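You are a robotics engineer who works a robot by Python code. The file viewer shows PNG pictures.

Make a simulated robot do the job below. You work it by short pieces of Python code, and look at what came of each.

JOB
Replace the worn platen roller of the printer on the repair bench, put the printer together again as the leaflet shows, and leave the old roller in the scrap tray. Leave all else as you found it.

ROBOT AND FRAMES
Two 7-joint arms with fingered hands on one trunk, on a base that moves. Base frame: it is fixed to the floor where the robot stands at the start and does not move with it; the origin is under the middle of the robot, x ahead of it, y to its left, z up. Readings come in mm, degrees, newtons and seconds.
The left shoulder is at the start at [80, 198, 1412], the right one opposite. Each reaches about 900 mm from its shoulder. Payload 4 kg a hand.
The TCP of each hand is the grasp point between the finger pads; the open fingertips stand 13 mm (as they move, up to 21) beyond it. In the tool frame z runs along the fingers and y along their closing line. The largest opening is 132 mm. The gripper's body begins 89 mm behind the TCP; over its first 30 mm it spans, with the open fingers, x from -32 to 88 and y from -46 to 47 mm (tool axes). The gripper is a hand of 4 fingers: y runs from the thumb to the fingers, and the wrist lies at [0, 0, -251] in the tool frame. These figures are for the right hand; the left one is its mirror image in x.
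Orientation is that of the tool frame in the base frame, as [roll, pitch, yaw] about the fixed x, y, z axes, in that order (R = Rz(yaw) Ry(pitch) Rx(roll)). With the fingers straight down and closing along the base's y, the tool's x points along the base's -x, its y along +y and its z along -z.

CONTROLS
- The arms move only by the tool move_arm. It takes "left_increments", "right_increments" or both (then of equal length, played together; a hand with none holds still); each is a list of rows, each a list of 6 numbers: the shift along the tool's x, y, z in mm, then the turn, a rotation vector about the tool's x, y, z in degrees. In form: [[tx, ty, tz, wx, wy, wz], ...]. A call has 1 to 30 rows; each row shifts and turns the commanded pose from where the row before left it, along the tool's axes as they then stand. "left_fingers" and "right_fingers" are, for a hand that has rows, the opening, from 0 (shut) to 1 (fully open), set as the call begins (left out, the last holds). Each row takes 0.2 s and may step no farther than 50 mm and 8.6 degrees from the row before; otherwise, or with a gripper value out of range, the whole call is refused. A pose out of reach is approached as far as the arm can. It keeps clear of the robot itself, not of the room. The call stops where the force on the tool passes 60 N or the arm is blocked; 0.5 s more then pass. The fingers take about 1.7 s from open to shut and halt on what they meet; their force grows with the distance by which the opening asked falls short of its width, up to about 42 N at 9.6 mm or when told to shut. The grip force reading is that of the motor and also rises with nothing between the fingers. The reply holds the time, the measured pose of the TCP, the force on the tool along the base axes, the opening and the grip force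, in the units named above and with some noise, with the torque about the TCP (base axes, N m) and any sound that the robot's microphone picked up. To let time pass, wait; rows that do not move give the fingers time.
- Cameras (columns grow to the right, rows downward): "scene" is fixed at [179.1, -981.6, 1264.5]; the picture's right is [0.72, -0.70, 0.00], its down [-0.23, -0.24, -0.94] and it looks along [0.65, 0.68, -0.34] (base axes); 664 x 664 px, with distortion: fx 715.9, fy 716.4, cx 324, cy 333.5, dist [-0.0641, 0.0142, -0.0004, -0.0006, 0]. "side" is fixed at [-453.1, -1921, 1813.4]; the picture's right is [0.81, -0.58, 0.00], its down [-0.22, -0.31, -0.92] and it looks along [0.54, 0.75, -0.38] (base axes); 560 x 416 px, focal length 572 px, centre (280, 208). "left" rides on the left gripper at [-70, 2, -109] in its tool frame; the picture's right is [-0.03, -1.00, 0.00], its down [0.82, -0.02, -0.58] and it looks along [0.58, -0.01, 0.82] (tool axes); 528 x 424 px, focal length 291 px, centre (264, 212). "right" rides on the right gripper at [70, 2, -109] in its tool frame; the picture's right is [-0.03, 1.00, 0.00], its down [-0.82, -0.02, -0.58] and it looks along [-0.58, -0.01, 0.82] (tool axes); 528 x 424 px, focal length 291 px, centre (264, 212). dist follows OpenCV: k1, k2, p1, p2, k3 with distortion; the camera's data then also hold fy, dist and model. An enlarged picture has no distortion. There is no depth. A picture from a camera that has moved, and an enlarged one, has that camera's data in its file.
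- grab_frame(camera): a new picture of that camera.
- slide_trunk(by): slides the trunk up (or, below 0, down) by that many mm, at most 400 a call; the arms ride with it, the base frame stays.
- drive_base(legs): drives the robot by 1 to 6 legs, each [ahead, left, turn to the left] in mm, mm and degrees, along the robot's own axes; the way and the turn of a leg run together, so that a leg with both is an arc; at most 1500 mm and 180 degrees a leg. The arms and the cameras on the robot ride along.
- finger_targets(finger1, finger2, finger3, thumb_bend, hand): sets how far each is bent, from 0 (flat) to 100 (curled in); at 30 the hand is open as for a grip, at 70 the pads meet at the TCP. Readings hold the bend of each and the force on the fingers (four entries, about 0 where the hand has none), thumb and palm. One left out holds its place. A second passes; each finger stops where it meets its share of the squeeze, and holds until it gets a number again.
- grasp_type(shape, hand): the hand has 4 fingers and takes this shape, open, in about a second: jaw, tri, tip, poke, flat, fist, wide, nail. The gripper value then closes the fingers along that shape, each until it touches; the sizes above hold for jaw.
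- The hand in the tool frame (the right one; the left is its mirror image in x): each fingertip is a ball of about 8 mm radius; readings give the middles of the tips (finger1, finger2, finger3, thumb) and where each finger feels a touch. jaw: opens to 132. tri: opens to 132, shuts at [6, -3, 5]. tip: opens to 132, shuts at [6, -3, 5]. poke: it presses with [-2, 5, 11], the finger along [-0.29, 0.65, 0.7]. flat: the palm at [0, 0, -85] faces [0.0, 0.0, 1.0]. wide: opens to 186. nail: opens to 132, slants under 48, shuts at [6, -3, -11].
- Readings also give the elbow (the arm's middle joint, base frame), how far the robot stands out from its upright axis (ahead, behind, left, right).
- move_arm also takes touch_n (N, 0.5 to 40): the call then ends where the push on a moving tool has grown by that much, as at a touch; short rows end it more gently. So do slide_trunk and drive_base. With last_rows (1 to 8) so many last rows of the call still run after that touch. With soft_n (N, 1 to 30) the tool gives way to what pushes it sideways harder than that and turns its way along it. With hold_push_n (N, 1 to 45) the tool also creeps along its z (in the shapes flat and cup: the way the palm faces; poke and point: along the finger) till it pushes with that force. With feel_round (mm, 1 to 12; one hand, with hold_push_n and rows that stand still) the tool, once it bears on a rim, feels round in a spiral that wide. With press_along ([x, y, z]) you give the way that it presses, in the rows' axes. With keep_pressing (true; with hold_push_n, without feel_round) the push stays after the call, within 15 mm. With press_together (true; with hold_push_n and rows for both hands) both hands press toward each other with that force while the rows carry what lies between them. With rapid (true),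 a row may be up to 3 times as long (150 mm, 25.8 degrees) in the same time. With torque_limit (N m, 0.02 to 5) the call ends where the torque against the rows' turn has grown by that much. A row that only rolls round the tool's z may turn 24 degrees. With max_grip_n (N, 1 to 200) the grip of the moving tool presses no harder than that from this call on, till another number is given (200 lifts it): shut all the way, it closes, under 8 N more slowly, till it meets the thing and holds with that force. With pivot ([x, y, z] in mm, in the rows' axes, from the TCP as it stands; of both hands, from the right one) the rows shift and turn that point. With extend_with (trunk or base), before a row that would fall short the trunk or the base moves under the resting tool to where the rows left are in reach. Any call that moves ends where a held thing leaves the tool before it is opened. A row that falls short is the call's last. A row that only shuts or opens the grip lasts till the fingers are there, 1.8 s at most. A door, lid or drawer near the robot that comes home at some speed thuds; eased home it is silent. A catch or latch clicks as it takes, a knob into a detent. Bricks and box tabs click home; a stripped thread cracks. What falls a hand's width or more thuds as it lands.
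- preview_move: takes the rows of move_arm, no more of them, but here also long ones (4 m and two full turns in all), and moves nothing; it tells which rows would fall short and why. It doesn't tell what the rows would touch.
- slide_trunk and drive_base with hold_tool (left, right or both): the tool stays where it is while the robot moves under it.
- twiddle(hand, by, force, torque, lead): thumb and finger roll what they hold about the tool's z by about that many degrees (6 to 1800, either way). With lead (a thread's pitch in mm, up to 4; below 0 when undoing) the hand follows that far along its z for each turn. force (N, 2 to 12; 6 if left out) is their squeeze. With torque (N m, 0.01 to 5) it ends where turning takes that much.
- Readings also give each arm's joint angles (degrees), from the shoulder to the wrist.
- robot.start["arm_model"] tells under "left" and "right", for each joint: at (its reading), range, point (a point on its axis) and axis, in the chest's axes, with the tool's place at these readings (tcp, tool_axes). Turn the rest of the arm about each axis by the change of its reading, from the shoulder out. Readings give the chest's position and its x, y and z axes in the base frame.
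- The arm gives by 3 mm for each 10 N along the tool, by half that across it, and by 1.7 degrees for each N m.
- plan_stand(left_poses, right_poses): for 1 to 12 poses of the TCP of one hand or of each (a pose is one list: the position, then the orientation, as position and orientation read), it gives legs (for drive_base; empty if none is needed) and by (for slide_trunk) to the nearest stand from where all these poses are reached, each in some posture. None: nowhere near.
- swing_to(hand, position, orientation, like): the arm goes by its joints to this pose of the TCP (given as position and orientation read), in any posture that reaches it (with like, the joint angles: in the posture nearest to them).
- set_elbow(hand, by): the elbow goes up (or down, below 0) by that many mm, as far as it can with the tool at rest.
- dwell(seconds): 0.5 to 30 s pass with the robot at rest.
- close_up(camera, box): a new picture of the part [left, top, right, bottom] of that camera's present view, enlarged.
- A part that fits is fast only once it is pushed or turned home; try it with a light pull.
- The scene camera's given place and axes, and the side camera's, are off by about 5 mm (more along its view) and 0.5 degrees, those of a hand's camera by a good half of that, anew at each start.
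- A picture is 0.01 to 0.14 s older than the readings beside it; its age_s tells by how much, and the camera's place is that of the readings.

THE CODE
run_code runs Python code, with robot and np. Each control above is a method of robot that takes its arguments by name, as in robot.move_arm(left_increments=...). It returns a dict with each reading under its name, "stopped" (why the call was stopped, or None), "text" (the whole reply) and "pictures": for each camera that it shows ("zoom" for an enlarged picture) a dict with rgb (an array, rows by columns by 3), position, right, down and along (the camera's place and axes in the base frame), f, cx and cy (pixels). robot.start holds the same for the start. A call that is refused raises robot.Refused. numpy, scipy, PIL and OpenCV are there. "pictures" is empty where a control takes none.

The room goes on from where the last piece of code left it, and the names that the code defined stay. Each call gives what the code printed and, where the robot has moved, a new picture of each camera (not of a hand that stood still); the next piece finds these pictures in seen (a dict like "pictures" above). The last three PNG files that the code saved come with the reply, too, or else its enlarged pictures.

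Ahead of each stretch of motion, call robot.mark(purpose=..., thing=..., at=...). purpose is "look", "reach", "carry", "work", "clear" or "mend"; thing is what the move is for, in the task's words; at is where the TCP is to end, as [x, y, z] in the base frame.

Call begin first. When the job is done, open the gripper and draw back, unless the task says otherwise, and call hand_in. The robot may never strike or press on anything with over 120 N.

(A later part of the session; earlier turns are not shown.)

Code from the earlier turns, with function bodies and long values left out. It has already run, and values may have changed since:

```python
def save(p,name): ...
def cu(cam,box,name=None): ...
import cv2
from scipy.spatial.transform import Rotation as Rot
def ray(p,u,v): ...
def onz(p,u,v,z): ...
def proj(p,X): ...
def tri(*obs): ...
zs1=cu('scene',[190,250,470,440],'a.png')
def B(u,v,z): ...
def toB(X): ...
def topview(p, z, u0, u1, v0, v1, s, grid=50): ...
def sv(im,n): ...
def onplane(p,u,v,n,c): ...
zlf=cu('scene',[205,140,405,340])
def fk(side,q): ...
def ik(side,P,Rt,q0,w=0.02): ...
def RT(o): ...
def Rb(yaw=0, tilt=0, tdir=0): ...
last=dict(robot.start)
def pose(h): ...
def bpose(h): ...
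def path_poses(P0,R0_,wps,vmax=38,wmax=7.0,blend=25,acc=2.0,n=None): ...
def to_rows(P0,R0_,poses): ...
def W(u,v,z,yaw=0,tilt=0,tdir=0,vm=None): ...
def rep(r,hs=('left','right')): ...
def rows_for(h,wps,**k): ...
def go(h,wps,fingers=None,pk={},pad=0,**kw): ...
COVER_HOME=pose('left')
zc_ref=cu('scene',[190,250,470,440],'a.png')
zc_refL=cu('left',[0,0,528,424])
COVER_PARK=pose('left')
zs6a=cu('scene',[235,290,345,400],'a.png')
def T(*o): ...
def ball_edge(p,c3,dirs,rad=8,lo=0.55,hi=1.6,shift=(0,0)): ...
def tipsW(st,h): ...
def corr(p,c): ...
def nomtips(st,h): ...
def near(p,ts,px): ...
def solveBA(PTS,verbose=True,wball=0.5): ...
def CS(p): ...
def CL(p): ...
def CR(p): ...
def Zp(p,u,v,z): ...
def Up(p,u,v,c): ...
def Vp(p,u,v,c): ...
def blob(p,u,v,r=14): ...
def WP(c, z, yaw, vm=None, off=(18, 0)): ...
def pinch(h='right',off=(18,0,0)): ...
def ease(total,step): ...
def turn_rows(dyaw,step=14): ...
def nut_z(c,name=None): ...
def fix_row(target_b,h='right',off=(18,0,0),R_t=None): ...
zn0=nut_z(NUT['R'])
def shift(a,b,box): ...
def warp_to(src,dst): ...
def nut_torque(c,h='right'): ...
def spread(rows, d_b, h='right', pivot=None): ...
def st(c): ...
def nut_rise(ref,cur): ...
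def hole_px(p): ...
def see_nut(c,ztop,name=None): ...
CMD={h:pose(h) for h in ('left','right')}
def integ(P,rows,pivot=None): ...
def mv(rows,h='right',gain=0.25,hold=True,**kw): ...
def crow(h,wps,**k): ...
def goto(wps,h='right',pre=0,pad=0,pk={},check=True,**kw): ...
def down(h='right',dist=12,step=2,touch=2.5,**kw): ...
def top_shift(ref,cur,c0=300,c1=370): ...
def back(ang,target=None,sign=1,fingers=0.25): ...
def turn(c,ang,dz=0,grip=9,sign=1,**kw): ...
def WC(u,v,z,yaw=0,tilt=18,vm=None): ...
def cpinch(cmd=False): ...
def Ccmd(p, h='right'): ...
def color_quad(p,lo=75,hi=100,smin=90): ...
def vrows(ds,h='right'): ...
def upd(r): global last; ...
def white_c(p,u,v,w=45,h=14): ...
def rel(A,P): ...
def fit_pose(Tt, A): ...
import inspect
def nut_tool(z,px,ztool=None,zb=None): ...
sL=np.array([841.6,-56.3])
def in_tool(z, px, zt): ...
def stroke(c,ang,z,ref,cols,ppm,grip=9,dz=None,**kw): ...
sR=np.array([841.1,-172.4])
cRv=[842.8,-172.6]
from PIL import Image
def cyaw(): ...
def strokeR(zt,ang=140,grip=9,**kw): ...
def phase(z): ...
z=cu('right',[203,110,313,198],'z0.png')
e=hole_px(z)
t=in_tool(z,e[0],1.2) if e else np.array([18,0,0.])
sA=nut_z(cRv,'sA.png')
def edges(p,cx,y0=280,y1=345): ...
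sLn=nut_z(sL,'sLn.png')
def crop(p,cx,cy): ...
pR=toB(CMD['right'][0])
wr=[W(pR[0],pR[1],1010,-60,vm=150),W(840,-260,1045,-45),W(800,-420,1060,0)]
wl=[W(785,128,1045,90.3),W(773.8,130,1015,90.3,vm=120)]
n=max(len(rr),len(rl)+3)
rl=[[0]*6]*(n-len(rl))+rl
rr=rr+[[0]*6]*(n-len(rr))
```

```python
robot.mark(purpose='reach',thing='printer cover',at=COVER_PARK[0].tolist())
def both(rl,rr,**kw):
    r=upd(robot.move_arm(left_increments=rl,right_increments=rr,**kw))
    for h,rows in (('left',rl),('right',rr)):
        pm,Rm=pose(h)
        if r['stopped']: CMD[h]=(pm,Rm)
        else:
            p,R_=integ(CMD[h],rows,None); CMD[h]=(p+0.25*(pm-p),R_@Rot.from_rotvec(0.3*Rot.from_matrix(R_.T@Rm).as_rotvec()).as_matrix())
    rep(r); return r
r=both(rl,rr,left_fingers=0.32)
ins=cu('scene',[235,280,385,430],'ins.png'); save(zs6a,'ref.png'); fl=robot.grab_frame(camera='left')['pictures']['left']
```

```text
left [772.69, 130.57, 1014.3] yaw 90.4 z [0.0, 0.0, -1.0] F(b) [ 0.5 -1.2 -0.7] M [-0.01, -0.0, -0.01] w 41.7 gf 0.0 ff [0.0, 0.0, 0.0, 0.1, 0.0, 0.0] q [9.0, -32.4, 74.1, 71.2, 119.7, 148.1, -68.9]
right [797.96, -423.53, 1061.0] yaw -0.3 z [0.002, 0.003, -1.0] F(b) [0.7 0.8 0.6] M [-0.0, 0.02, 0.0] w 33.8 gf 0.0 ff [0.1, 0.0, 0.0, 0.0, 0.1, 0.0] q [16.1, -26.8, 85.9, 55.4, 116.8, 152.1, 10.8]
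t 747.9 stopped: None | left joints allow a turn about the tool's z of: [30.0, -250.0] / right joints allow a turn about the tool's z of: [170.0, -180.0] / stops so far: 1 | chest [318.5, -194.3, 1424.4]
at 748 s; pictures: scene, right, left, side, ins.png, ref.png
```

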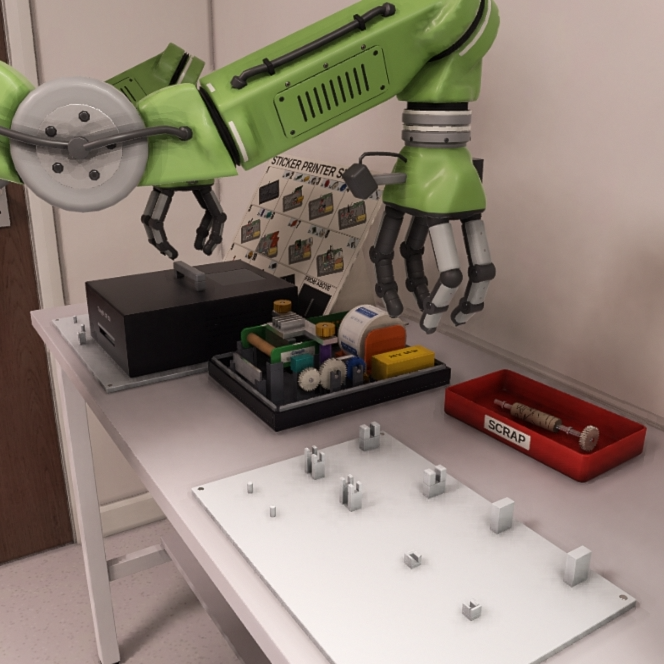

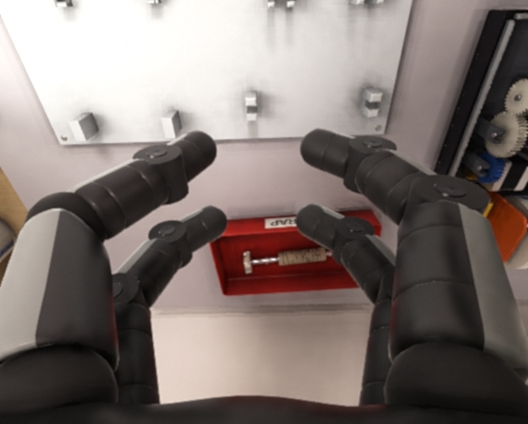

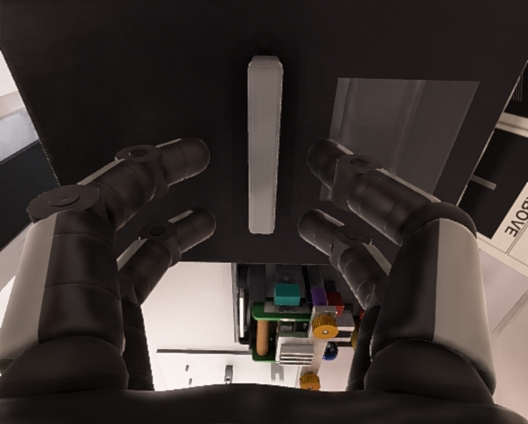

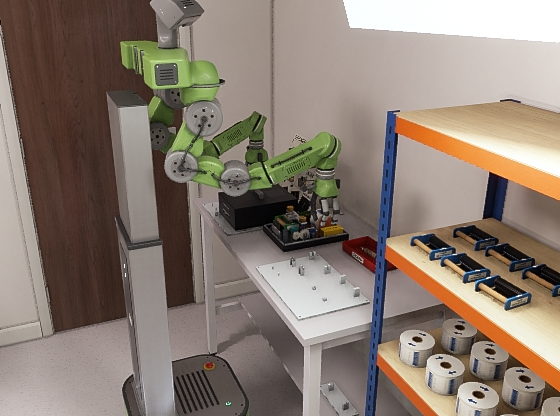

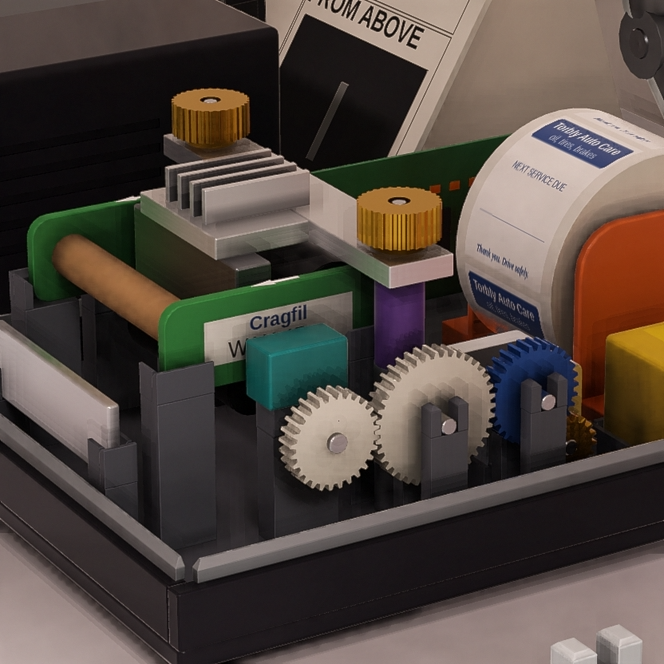

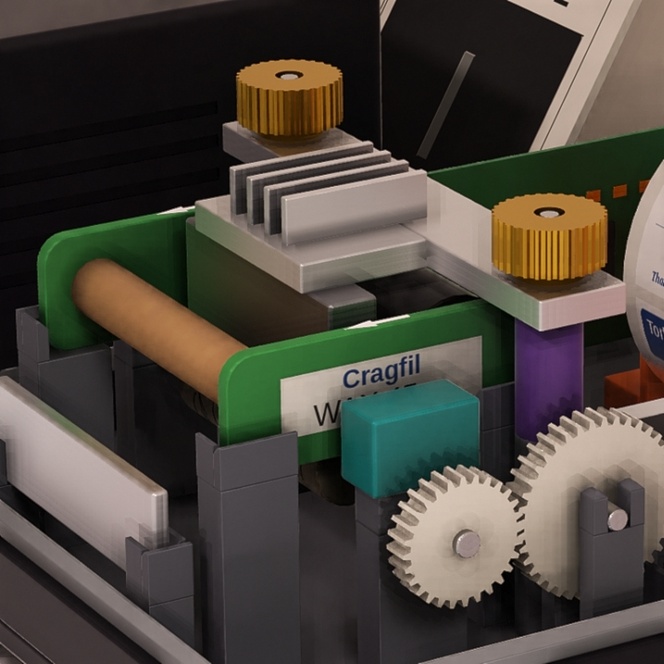

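```python
a=cu('scene',[225,150,400,325],'lf.png'); b=cu('left',[225,255,385,395],'lcap.png'); save(zlf,'lf0.png')
```

```text
at 748 s; pictures: lf.png, lcap.png, lf0.png
```

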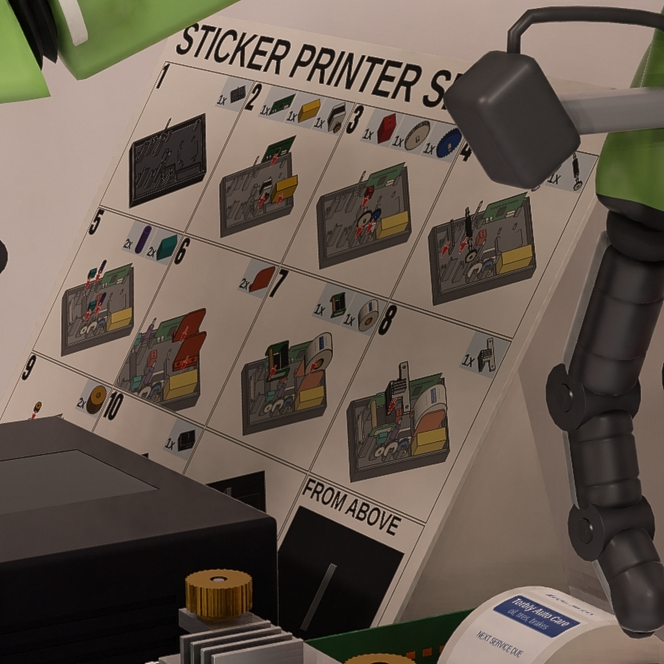

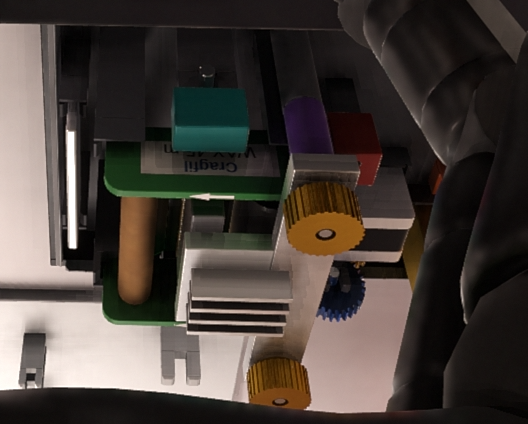

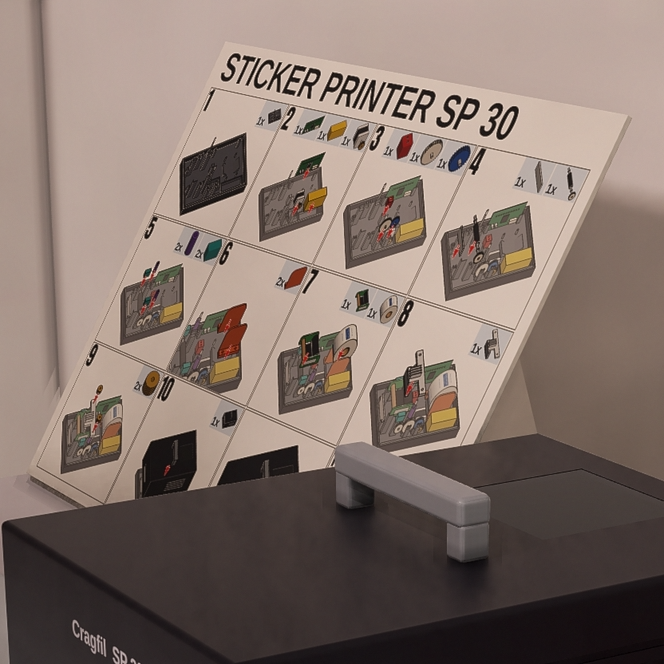

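```python
h1=cu('left',[220,40,310,112],'h1.png'); h2=cu('left',[220,180,310,252],'h2.png'); hs=cu('scene',[160,245,220,305],'hs.png')
print(toB(CMD['left'][0]))
```

```text
[ 773.5  130.1 1014.8]
at 748 s; pictures: h1.png, h2.png, hs.png
```

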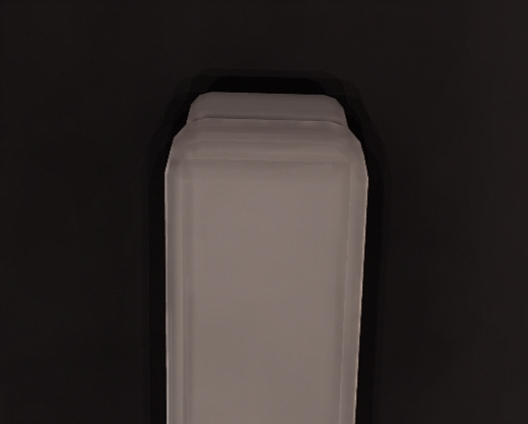

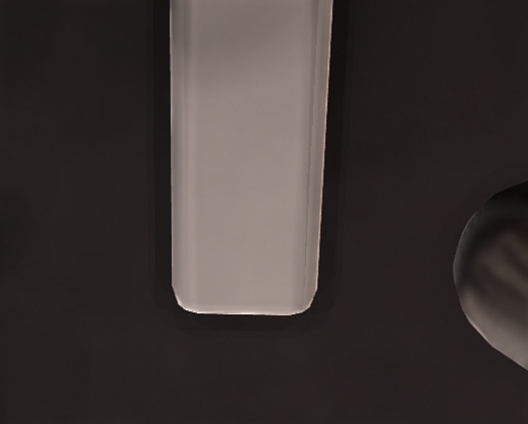

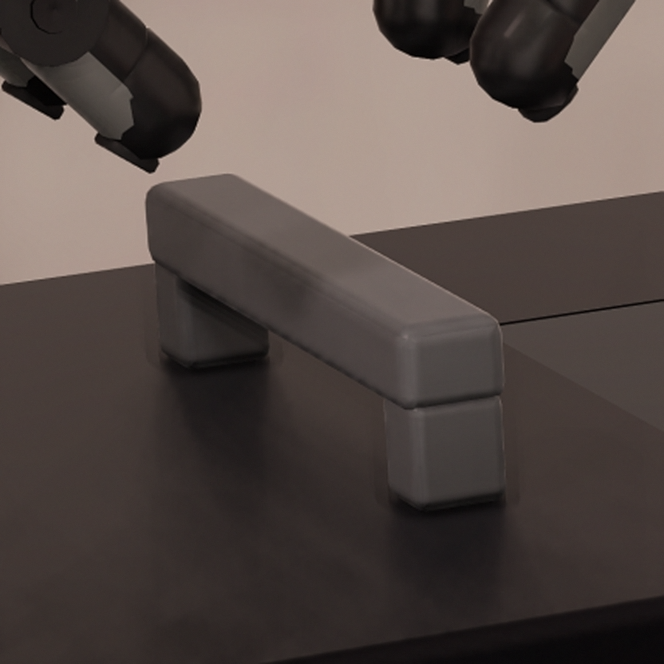

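```python
print('near end (to printer)',T((CS(hs),452,324),(CL(h2),245,309)))
print('far end',T((CS(hs),193,178),(CL(h1),267,168)))
for zz in (974,976,978): print(zz,Zp(CL(h1),267,168,zz),Zp(CL(h2),245,309,zz))
c1=cu('scene',[255,385,305,435],'c1.png'); c2=cu('scene',[195,340,245,390],'c2.png'); c3=cu('scene',[415,345,465,395],'c3.png')
```

```text
near end (to printer) (array([775.4,  83.1, 979.8]), [0.2, 0.2])
far end (array([774.5, 178.5, 980.8]), [0.6, 0.6])
974 [775.1 177.3 974. ] [775.2  78.5 974. ]
976 [775.1 177.6 976. ] [775.2  80.1 976. ]
978 [775.1 177.9 978. ] [775.2  81.7 978. ]
at 748 s; pictures: c1.png, c2.png, c3.png
```

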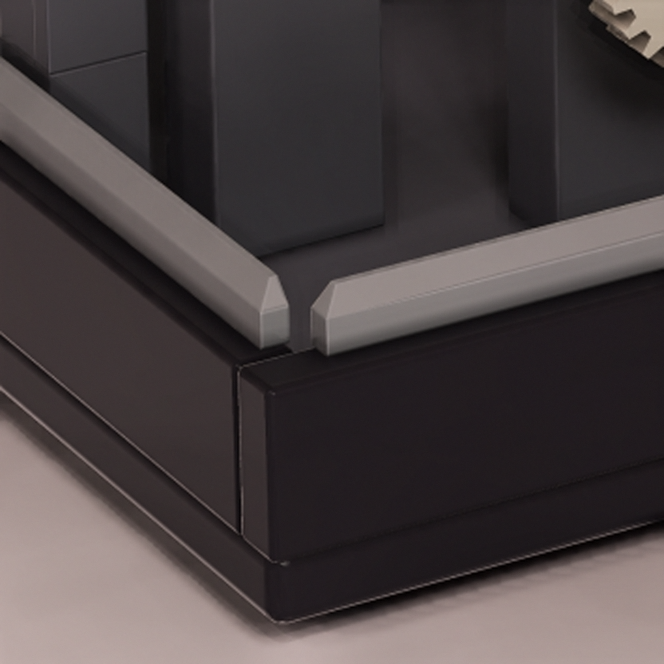

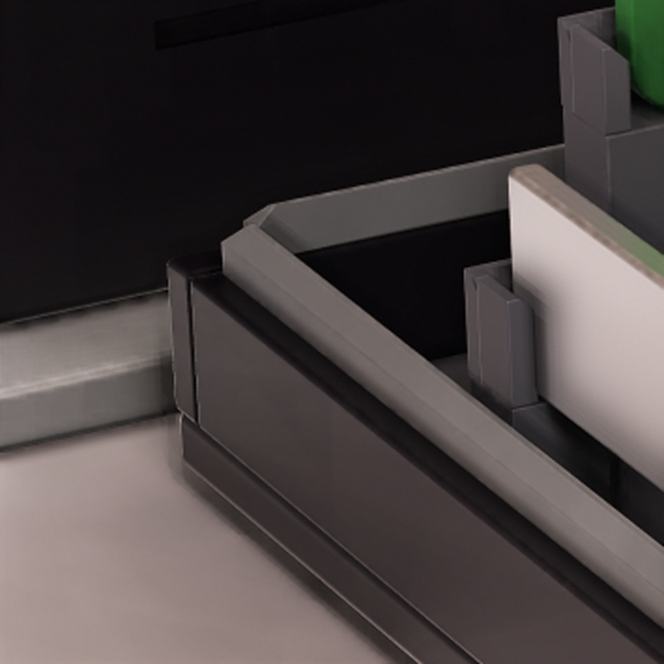

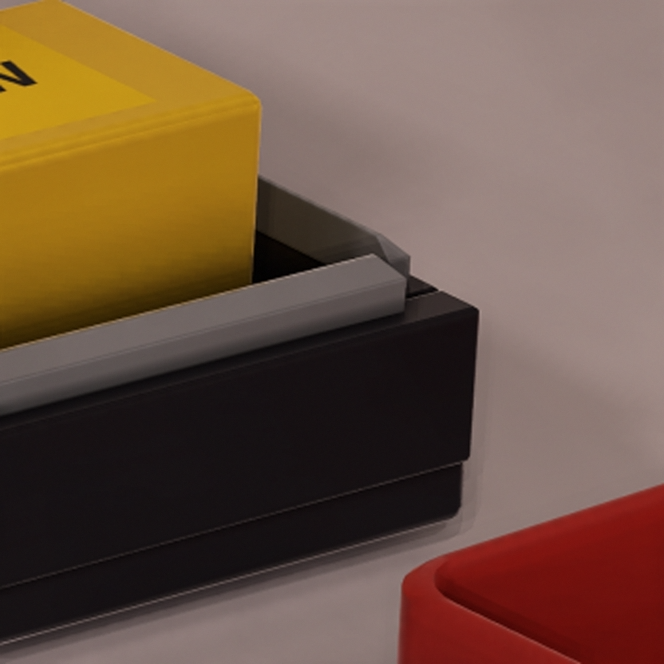

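```python
FR=Zp(CS(c1),272,392,876.3); FL=Zp(CS(c2),169,262,876.3); BR=Zp(CS(c3),478,309,876.3); print(FR,FL,BR)
r=goto([W(774.8,130.5,990,90.2),W(774.8,130.5,974.7,90.2,vm=70)],'left',left_fingers=0.28)
r=mv([[0]*6]*5,'left',left_fingers=0.0,max_grip_n=200); rep(r,('left',)); print(last['left_fingertips'])
hs=cu('scene',[160,245,220,305],'hs.png')
```

```text
[ 742.6 -217.7  876.3] [742.9  -6.6 876.3] [1022.9 -218.1  876.3]
left [774.29, 128.87, 975.0] yaw 90.3 z [-0.002, 0.002, -1.0] F(b) [0.  0.4 0.7] M [0.02, -0.05, 0.01] w 36.8 gf 0.0 ff [0.0, 0.0, 0.0, 0.0, 0.1, 0.0] q [8.6, -28.9, 65.1, 73.8, 124.4, 142.1, -63.8]
t 749.0 stopped: None | left joints allow a turn about the tool's z of: [110.0, -250.0] / right joints allow a turn about the tool's z of: [170.0, -180.0] / stops so far: 1 | chest [319.1, -193.4, 1417.1]
   cmd [774.7 130.1 974.8] rows 3
left [774.57, 130.37, 974.5] yaw 90.4 z [-0.002, 0.002, -1.0] F(b) [-0.9  0.6  0.1] M [-0.03, -0.03, 0.01] w 12.4 gf 42.2 ff [38.2, 37.0, 36.5, 0.0, 38.7, 0.0] q [8.8, -28.9, 65.0, 73.8, 124.5, 142.0, -63.9]
t 751.5 stopped: None | left joints allow a turn about the tool's z of: [110.0, -250.0] / right joints allow a turn about the tool's z of: [170.0, -180.0] / stops so far: 1 | chest [320.0, -193.8, 1417.0]
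[[-18.2, 14.8, 4.4], [17.7, 14.3, 4.4], [17.8, -11.3, 4.0], [-19.0, -11.0, 4.2]]
at 752 s; pictures: scene, left, side, hs.png
```

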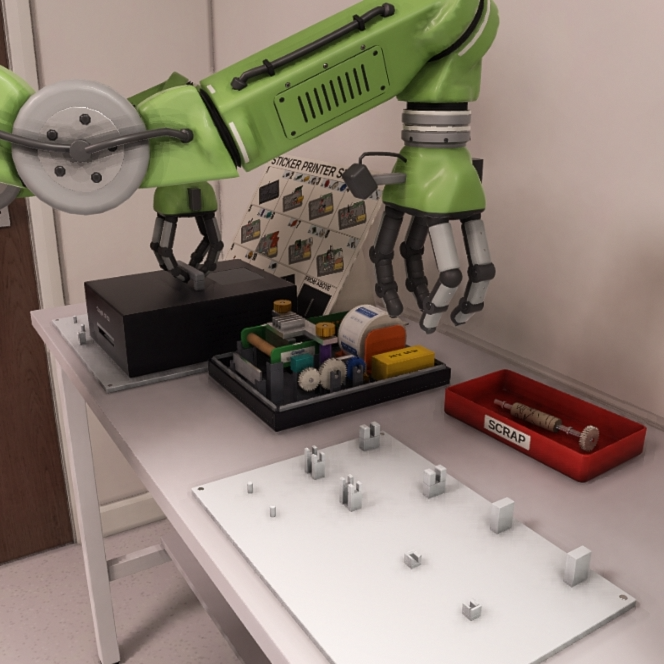

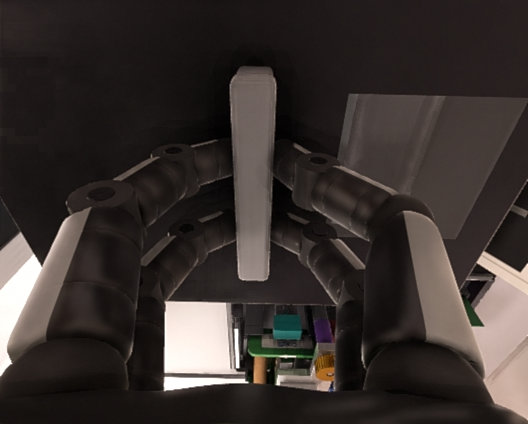

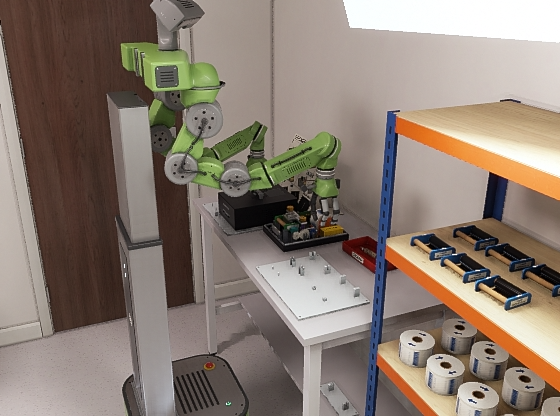

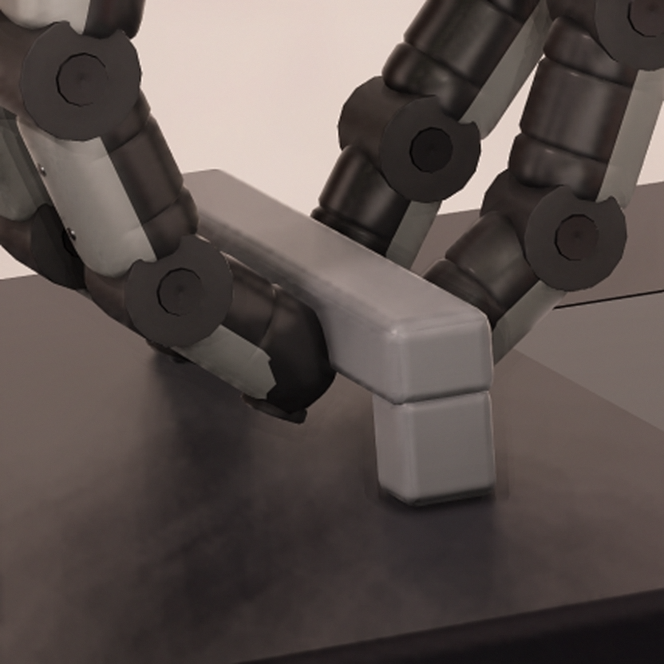

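```python
robot.mark(purpose='carry',thing='printer cover',at=B(883,-112.8,994).tolist())
wl=[W(775.5,130.5,995,90.3,vm=90),W(778,130,1035,90.3),W(790,118,1100,90.3),W(825,-55,1110,90.3),W(883,-112.8,1108,90.3),W(883,-112.8,1062,90.3,vm=100)]
rows=crow('left',wl,vmax=170); print(len(rows))
p,R_=CMD['left']
for i in range(len(rows)): print(toB(integ((p,R_),rows[:i+1],None)[0]),end=' ')
print(robot.preview_move(left_increments=rows)['text'])
```

```text
5
[775.8 130.4 998.9] [ 793.   102.3 1100. ] [ 827.9  -52.7 1109.5] [ 883.  -112.8 1085.6] [ 883.  -112.8 1062. ] left hand would fall short: row 2, 3 (row 2: joint 3, 6 at its end (1 is at the shoulder); short by 11.0 mm and 0.0 degrees; another posture of the arm reaches the last pose; with extend_with the robot looks for a place from which the rows are in reach)
left fingertips at the last pose, as now bent (base frame): [[828.0, -279.0, 1057.0], [820.0, -314.0, 1057.0], [845.0, -319.0, 1058.0], [853.0, -283.0, 1058.0]]
at 752 s; pictures: scene, side
```

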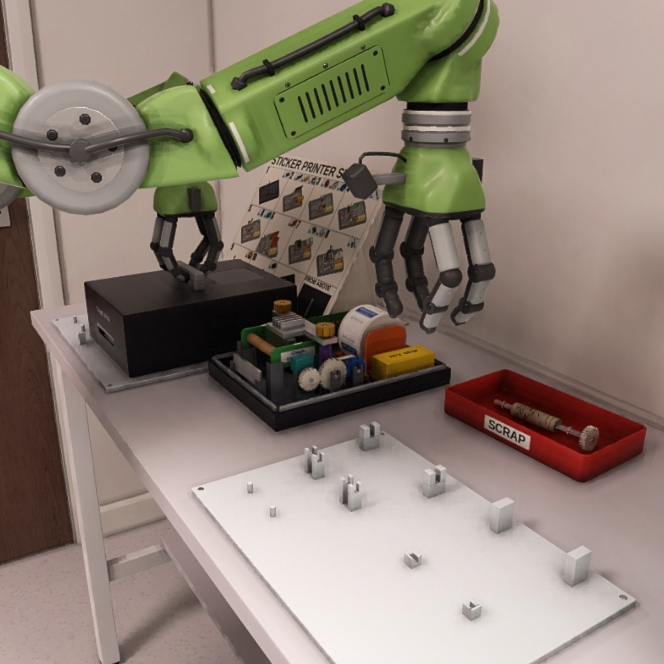

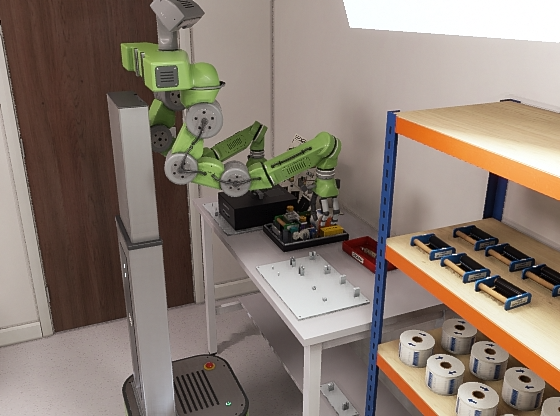

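```python
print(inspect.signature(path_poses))
print('roll top',[Zp(CS(ins),585,110,zz) for zz in (955,960,965,970)])
wl=[W(775.5,130.5,990,90.3,vm=10),W(788,130,1035,90.3),W(806,120,1094,90.3),W(815,20,1100,90.3),W(830,-60,1102,90.3),W(883,-112.8,1102,90.3),W(883,-112.8,1062,90.3,vm=18)]
rows=crow('left',wl,vmax=32); print(len(rows))
p,R_=CMD['left']
for i in range(len(rows)): print(toB(integ((p,R_),rows[:i+1],None)[0]),end=' ')
print(); print(robot.preview_move(left_increments=rows)['text'])
```

```text
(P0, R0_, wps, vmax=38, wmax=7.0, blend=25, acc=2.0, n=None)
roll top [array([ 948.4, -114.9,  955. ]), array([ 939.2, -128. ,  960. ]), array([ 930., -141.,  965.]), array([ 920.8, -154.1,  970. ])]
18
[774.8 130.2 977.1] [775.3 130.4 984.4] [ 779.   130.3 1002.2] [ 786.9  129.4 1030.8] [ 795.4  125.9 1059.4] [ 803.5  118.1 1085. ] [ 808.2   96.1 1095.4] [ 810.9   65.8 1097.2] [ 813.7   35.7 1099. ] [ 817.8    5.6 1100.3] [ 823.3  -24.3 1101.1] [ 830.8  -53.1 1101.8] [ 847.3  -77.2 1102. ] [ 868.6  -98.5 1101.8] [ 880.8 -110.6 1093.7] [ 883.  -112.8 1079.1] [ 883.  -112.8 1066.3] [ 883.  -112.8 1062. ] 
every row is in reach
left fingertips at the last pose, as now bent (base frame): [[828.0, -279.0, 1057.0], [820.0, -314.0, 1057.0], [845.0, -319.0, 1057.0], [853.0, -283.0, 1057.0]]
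at 752 s; pictures: scene, side
```

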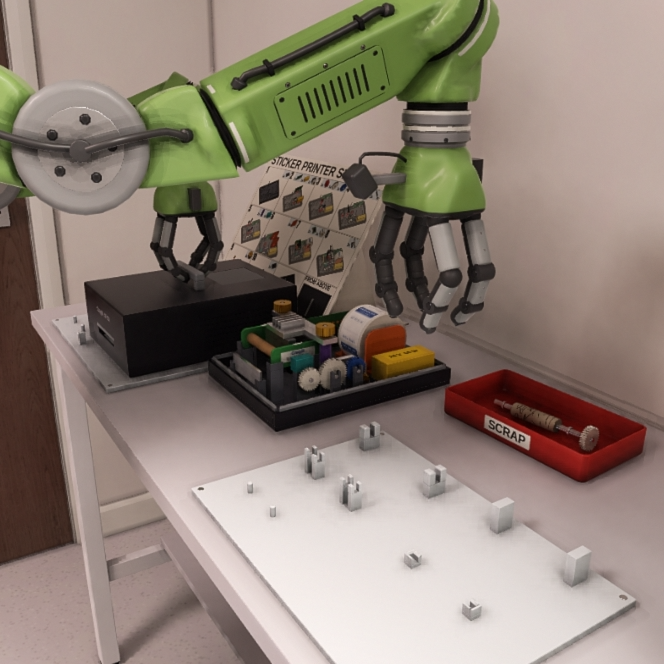

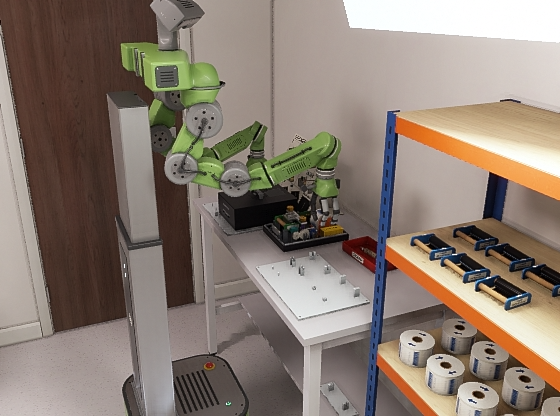

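```python
wl=[W(775,130.3,988,90.3,vm=10),W(775.5,130.5,1022,90.3),W(793,130,1062,90.3),W(807,118,1096,90.3),W(815,20,1102,90.3),W(830,-60,1103,90.3),W(883,-112.8,1103,90.3),W(883,-112.8,1064,90.3,vm=18)]
r=goto(wl,'left',pk=dict(vmax=30,blend=20))
k1=cu('scene',[190,250,470,440],'k1.png')
```

```text
left [883.12, -111.87, 1063.6] yaw 90.4 z [0.005, 0.0, -1.0] F(b) [ 0.6  0.1 -4.5] M [-0.01, 0.02, 0.02] w 12.4 gf 42.0 ff [38.7, 37.5, 37.0, 0.0, 39.4, 0.0] q [-22.8, 6.3, 65.0, 40.8, 121.7, 145.6, -35.1]
t 756.3 stopped: None | left joints allow a turn about the tool's z of: [150.0, -220.0] / right joints allow a turn about the tool's z of: [170.0, -180.0] / stops so far: 1 | chest [320.2, -195.6, 1422.0]
   cmd [ 883.  -112.8 1064. ] rows 18
at 756 s; pictures: scene, left, side, k1.png
```

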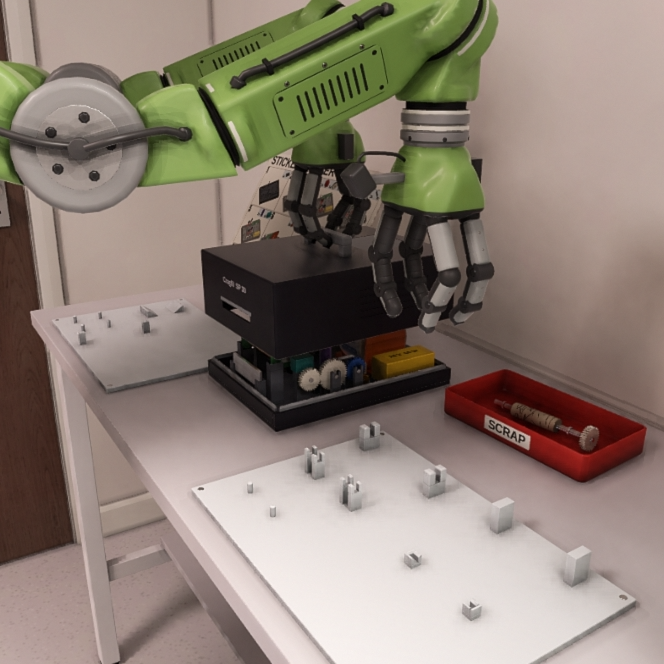

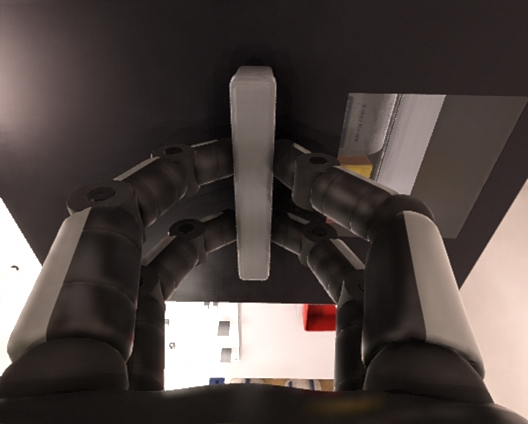

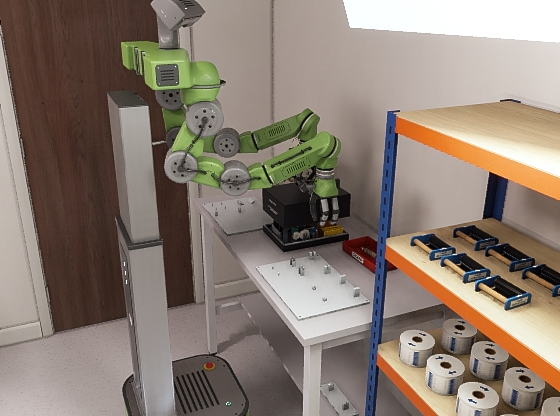

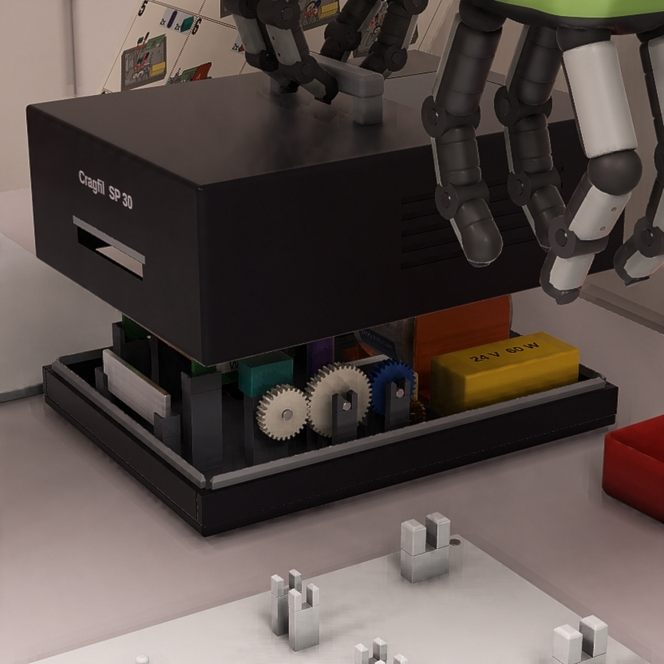

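```python
d1=cu('scene',[252,330,302,380],'d1.png'); d2=cu('scene',[185,290,235,340],'d2.png'); d3=cu('scene',[430,290,480,340],'d3.png')
```

```text
at 756 s; pictures: d1.png, d2.png, d3.png
```

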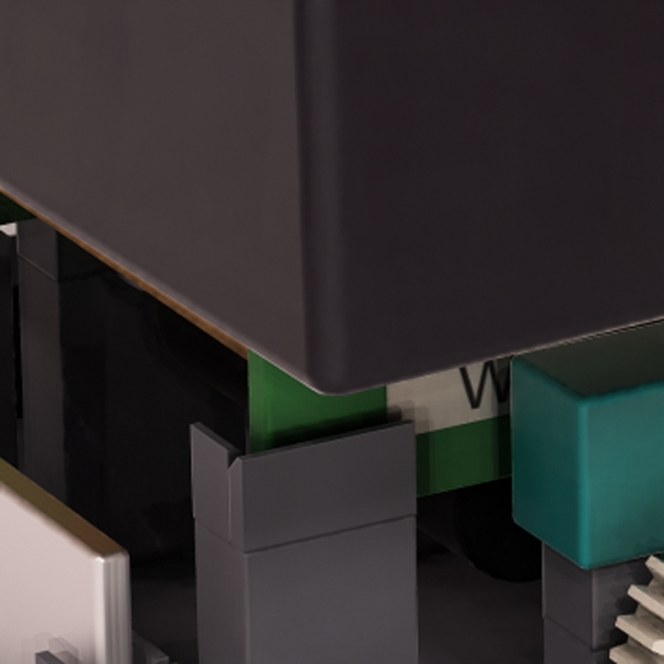

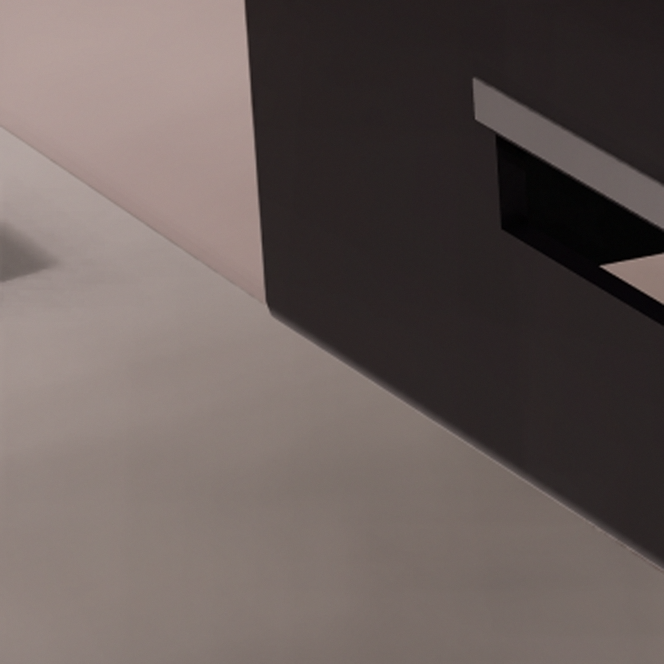

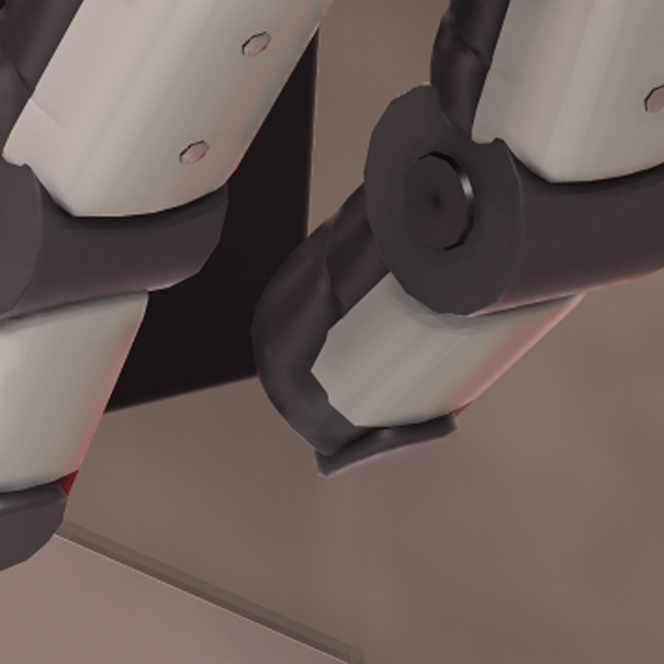

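```python
from scipy.optimize import least_squares
def fit_cover(obs,z0,tilt_w=1.0):
    C=(np.array(FL)+np.array(BR))/2
    def f(x):
        R_=Rot.from_euler('zyx',np.radians([x[2],x[4],x[5]])).as_matrix(); out=[]
        for pic,px,P in obs:
            Q=R_@(np.array(P)-C)+C+np.array([x[0],x[1],x[3]]); out+=list((np.array(proj(CS(pic),B(*Q)))-np.array(px))/4)
        return out+[x[4]*tilt_w,x[5]*tilt_w,(x[3]-z0)/1.0]
    s=least_squares(f,[0,0,0,z0,0,0]); return np.round(s.x,2),np.round(s.fun,1)
obs=[(d1,(322,398),FR),(d2,(267,312),FL),(d3,(302,364),BR)]
for zz in (945,946.3,947.5): print(zz,Zp(CS(d1),322,398,zz),Zp(CS(d2),267,312,zz),Zp(CS(d3),302,364,zz))
print(fit_cover(obs,70,2.0)); print(fit_cover(obs,70,0.2))
save(zc_ref,'ref.png'); save(zs1,'ref1.png')
```

```text
945 [ 748.4 -212.5  945. ] [745.6  -0.6 945. ] [1035.7 -200.9  945. ]
946.3 [ 746.9 -215.4  946.3] [744.1  -4.4 946.3] [1033.  -203.8  946.3]
947.5 [ 745.5 -218.1  947.5] [742.7  -7.8 947.5] [1030.6 -206.6  947.5]
(array([ 3.9,  7. ,  0.9, 70.6, -0.6,  0. ]), array([ 0.1, -0.2,  0.1,  0.1, -0.2,  0.4, -1.3,  0.1,  0.6]))
(array([ 4. ,  7.1,  0.9, 70.6, -0.7,  0.1]), array([ 0. , -0. ,  0.2,  0.1, -0.2,  0.1, -0.1,  0. ,  0.6]))
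at 756 s; pictures: ref.png, ref1.png
```

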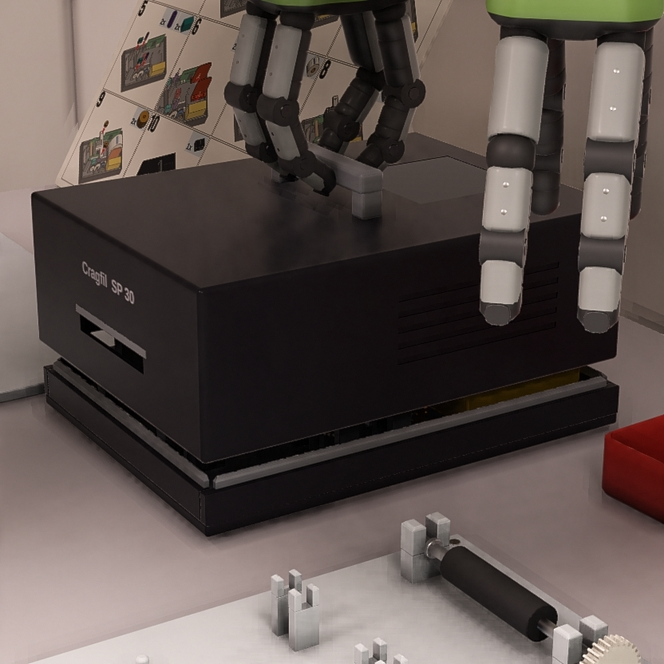

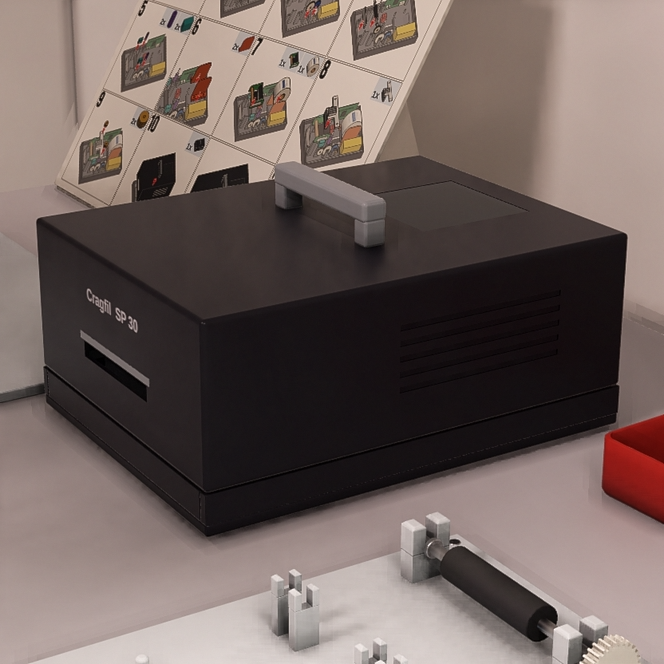

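```python
fr=robot.grab_frame(camera='right')['pictures']['right']; save(fr,'fr.png')
for P in (FR,BR,FR+np.array([0,0,70]),BR+np.array([0,0,70])): print(np.round(proj(CR(fr),B(*P))))
e1=cu('right',[428,0,528,80],'e1.png'); e2=cu('side',[255,175,360,255],'e2.png')
```

```text
[509.  11.]
[416. 257.]
[585.  14.]
[441. 299.]
at 756 s; pictures: fr.png, e1.png, e2.png
```

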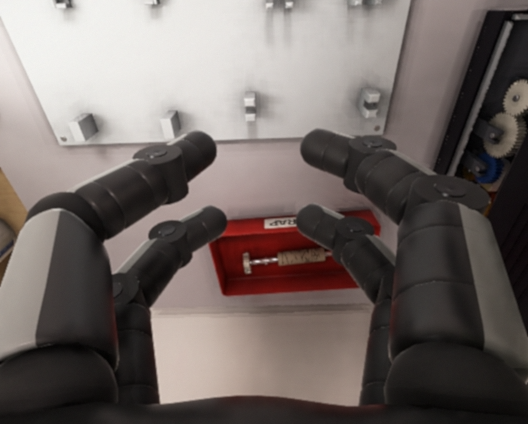

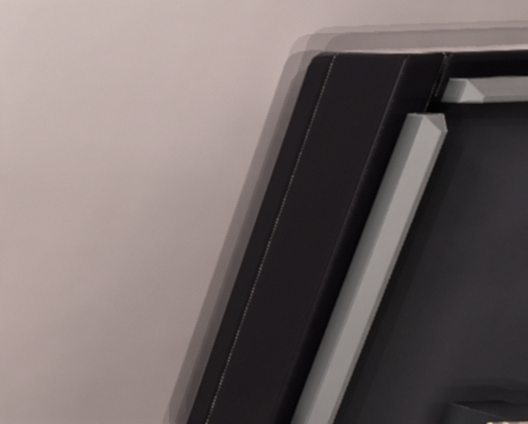

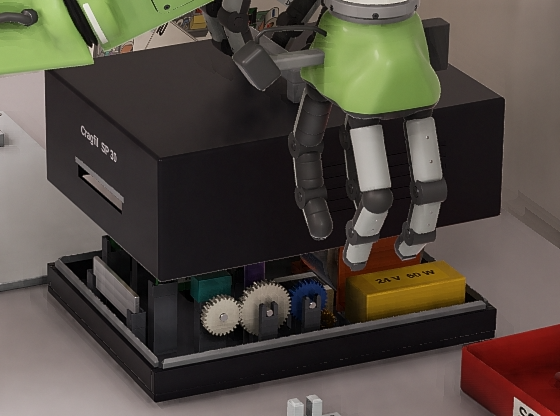

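```python
def crop(p,x,y,w=40,k=8): return cv2.resize(np.clip(np.pad(p['rgb'],((w,w),(w,w),(0,0)))[y:y+2*w,x:x+2*w].astype(float)*2.0,0,255).astype(np.uint8),None,fx=k/2,fy=k/2,interpolation=cv2.INTER_CUBIC)
rowsI=[np.hstack([crop(zs1,45,368),crop(zs1,207,490),crop(zs1,617,388)]),np.hstack([crop(zc_ref,42,352),crop(zc_ref,205,476),crop(zc_ref,617,372)])]
Image.fromarray(np.vstack(rowsI)).save('cmp.png')
fl=robot.grab_frame(camera='left')['pictures']['left']
print(zc_refL['rgb'].shape,zc_refL['f'],zc_refL['cx'],zc_refL['cy'])
Image.fromarray(np.hstack([zc_refL['rgb'],fl['rgb']])).save('cmpL.png')
```

```text
(424, 528, 3) 291.3 264.0 212.0
at 756 s; pictures: cmp.png, cmpL.png
```

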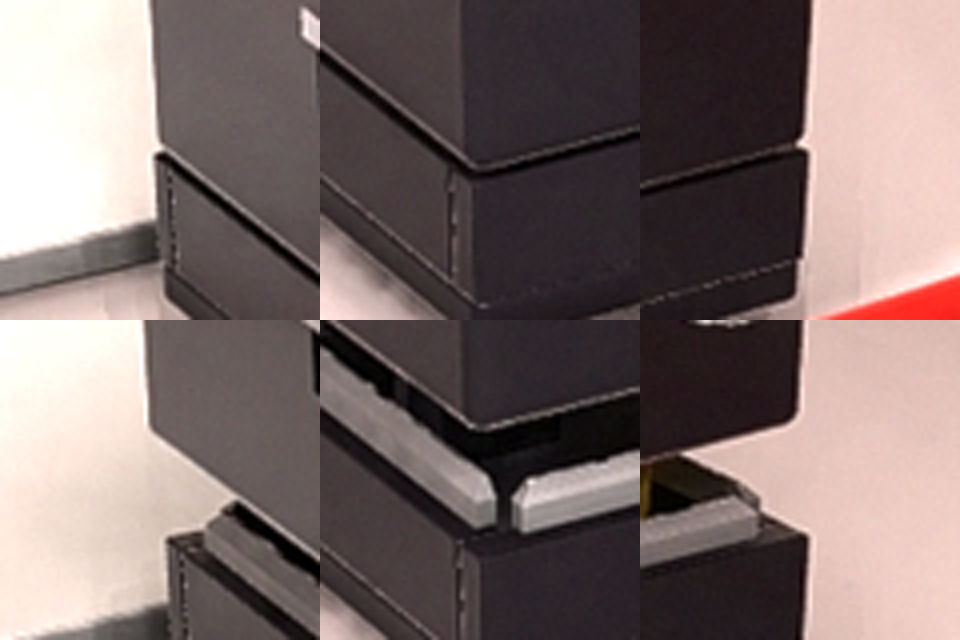

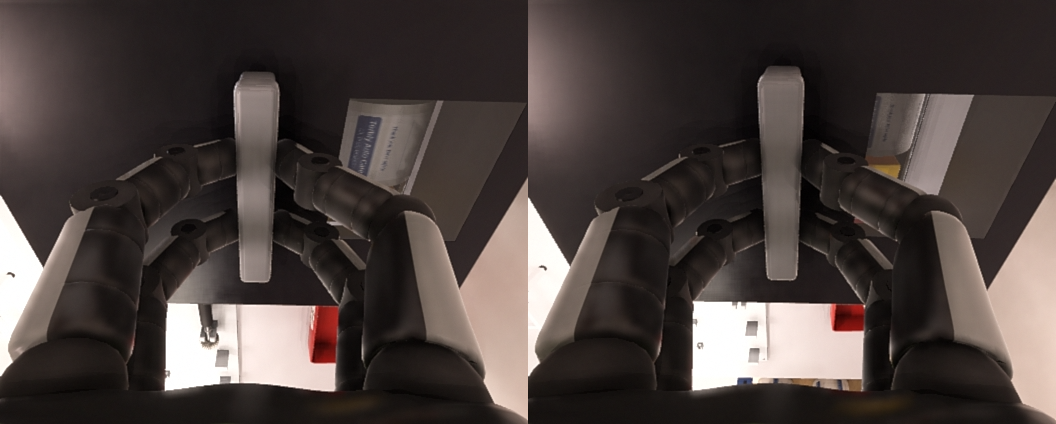

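```python
print(T((CS(c1),272,392),(CR(e1),406,57)))
print('lip end',T((CS(c1),331,281),(CR(e1),434,124)))
# cover at home in first picture: lower corners
for zz in (876.3,878,879.5): print(zz,[Zp(CS(zs1),x,y,zz) for x,y in ((206,491.5),(43.5,364),(618.5,383))])
print('base then',[Zp(CS(zs1),x,y,876.3) for x,y in ((205,494),(44,367),(619,385.5))])
```

```text
(array([ 741.5, -221.5,  877.8]), [0.8, 0.8])
lip end (array([ 749.8, -218.5,  885.6]), [1.1, 1.1])
876.3 [array([ 746.6, -213.9,  876.3]), array([745.2,  -3. , 876.3]), array([1027.1, -213.5,  876.3])]
878 [array([ 745., -217.,  878.]), array([743.6,  -7.1, 878. ]), array([1024.2, -216.6,  878. ])]
879.5 [array([ 743.6, -219.7,  879.5]), array([742.2, -10.6, 879.5]), array([1021.7, -219.4,  879.5])]
base then [array([ 744.8, -216.2,  876.3]), array([743.5,  -7.9, 876.3]), array([1024.7, -216.7,  876.3])]
at 756 s; pictures: none, as the robot has not moved
```

```python
p,R_=CMD['left']; pb=toB(p)
Rw=Rot.from_rotvec(np.radians(B(0,0.65,-0.8))).as_matrix()
Rn=Rw@R_
tg=np.array([pb[0]-1.0,pb[1]-3.6])
wl=[(B(tg[0],tg[1],1052),Rn,8),(B(tg[0],tg[1],1011),Rn,8)]
rows=crow('left',wl,vmax=8,blend=5); print(len(rows))
r=mv(rows,'left',touch_n=4,hold=False); rep(r,('left',)); print(toB(CMD['left'][0]))
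d1=cu('scene',[255,375,305,425],'d1.png'); d2=cu('scene',[195,330,245,380],'d2.png'); d3=cu('scene',[415,335,465,385],'d3.png')
```

```text
9
left [882.81, -117.88, 1011.8] yaw 89.3 z [-0.014, -0.002, -1.0] F(b) [-0.1  0.4 -4.4] M [-0.02, -0.01, -0.01] w 12.5 gf 42.4 ff [38.0, 37.8, 36.2, 0.1, 39.8, 0.1] q [-23.0, 7.6, 54.6, 44.6, 128.7, 136.8, -29.2]
t 759.2 stopped: None | left joints allow a turn about the tool's z of: [150.0, -220.0] / stops so far: 1 | chest [320.2, -195.6, 1422.0]
[ 882.  -116.4 1011. ]
at 759 s; pictures: scene, left, side, d1.png, d2.png, d3.png
```

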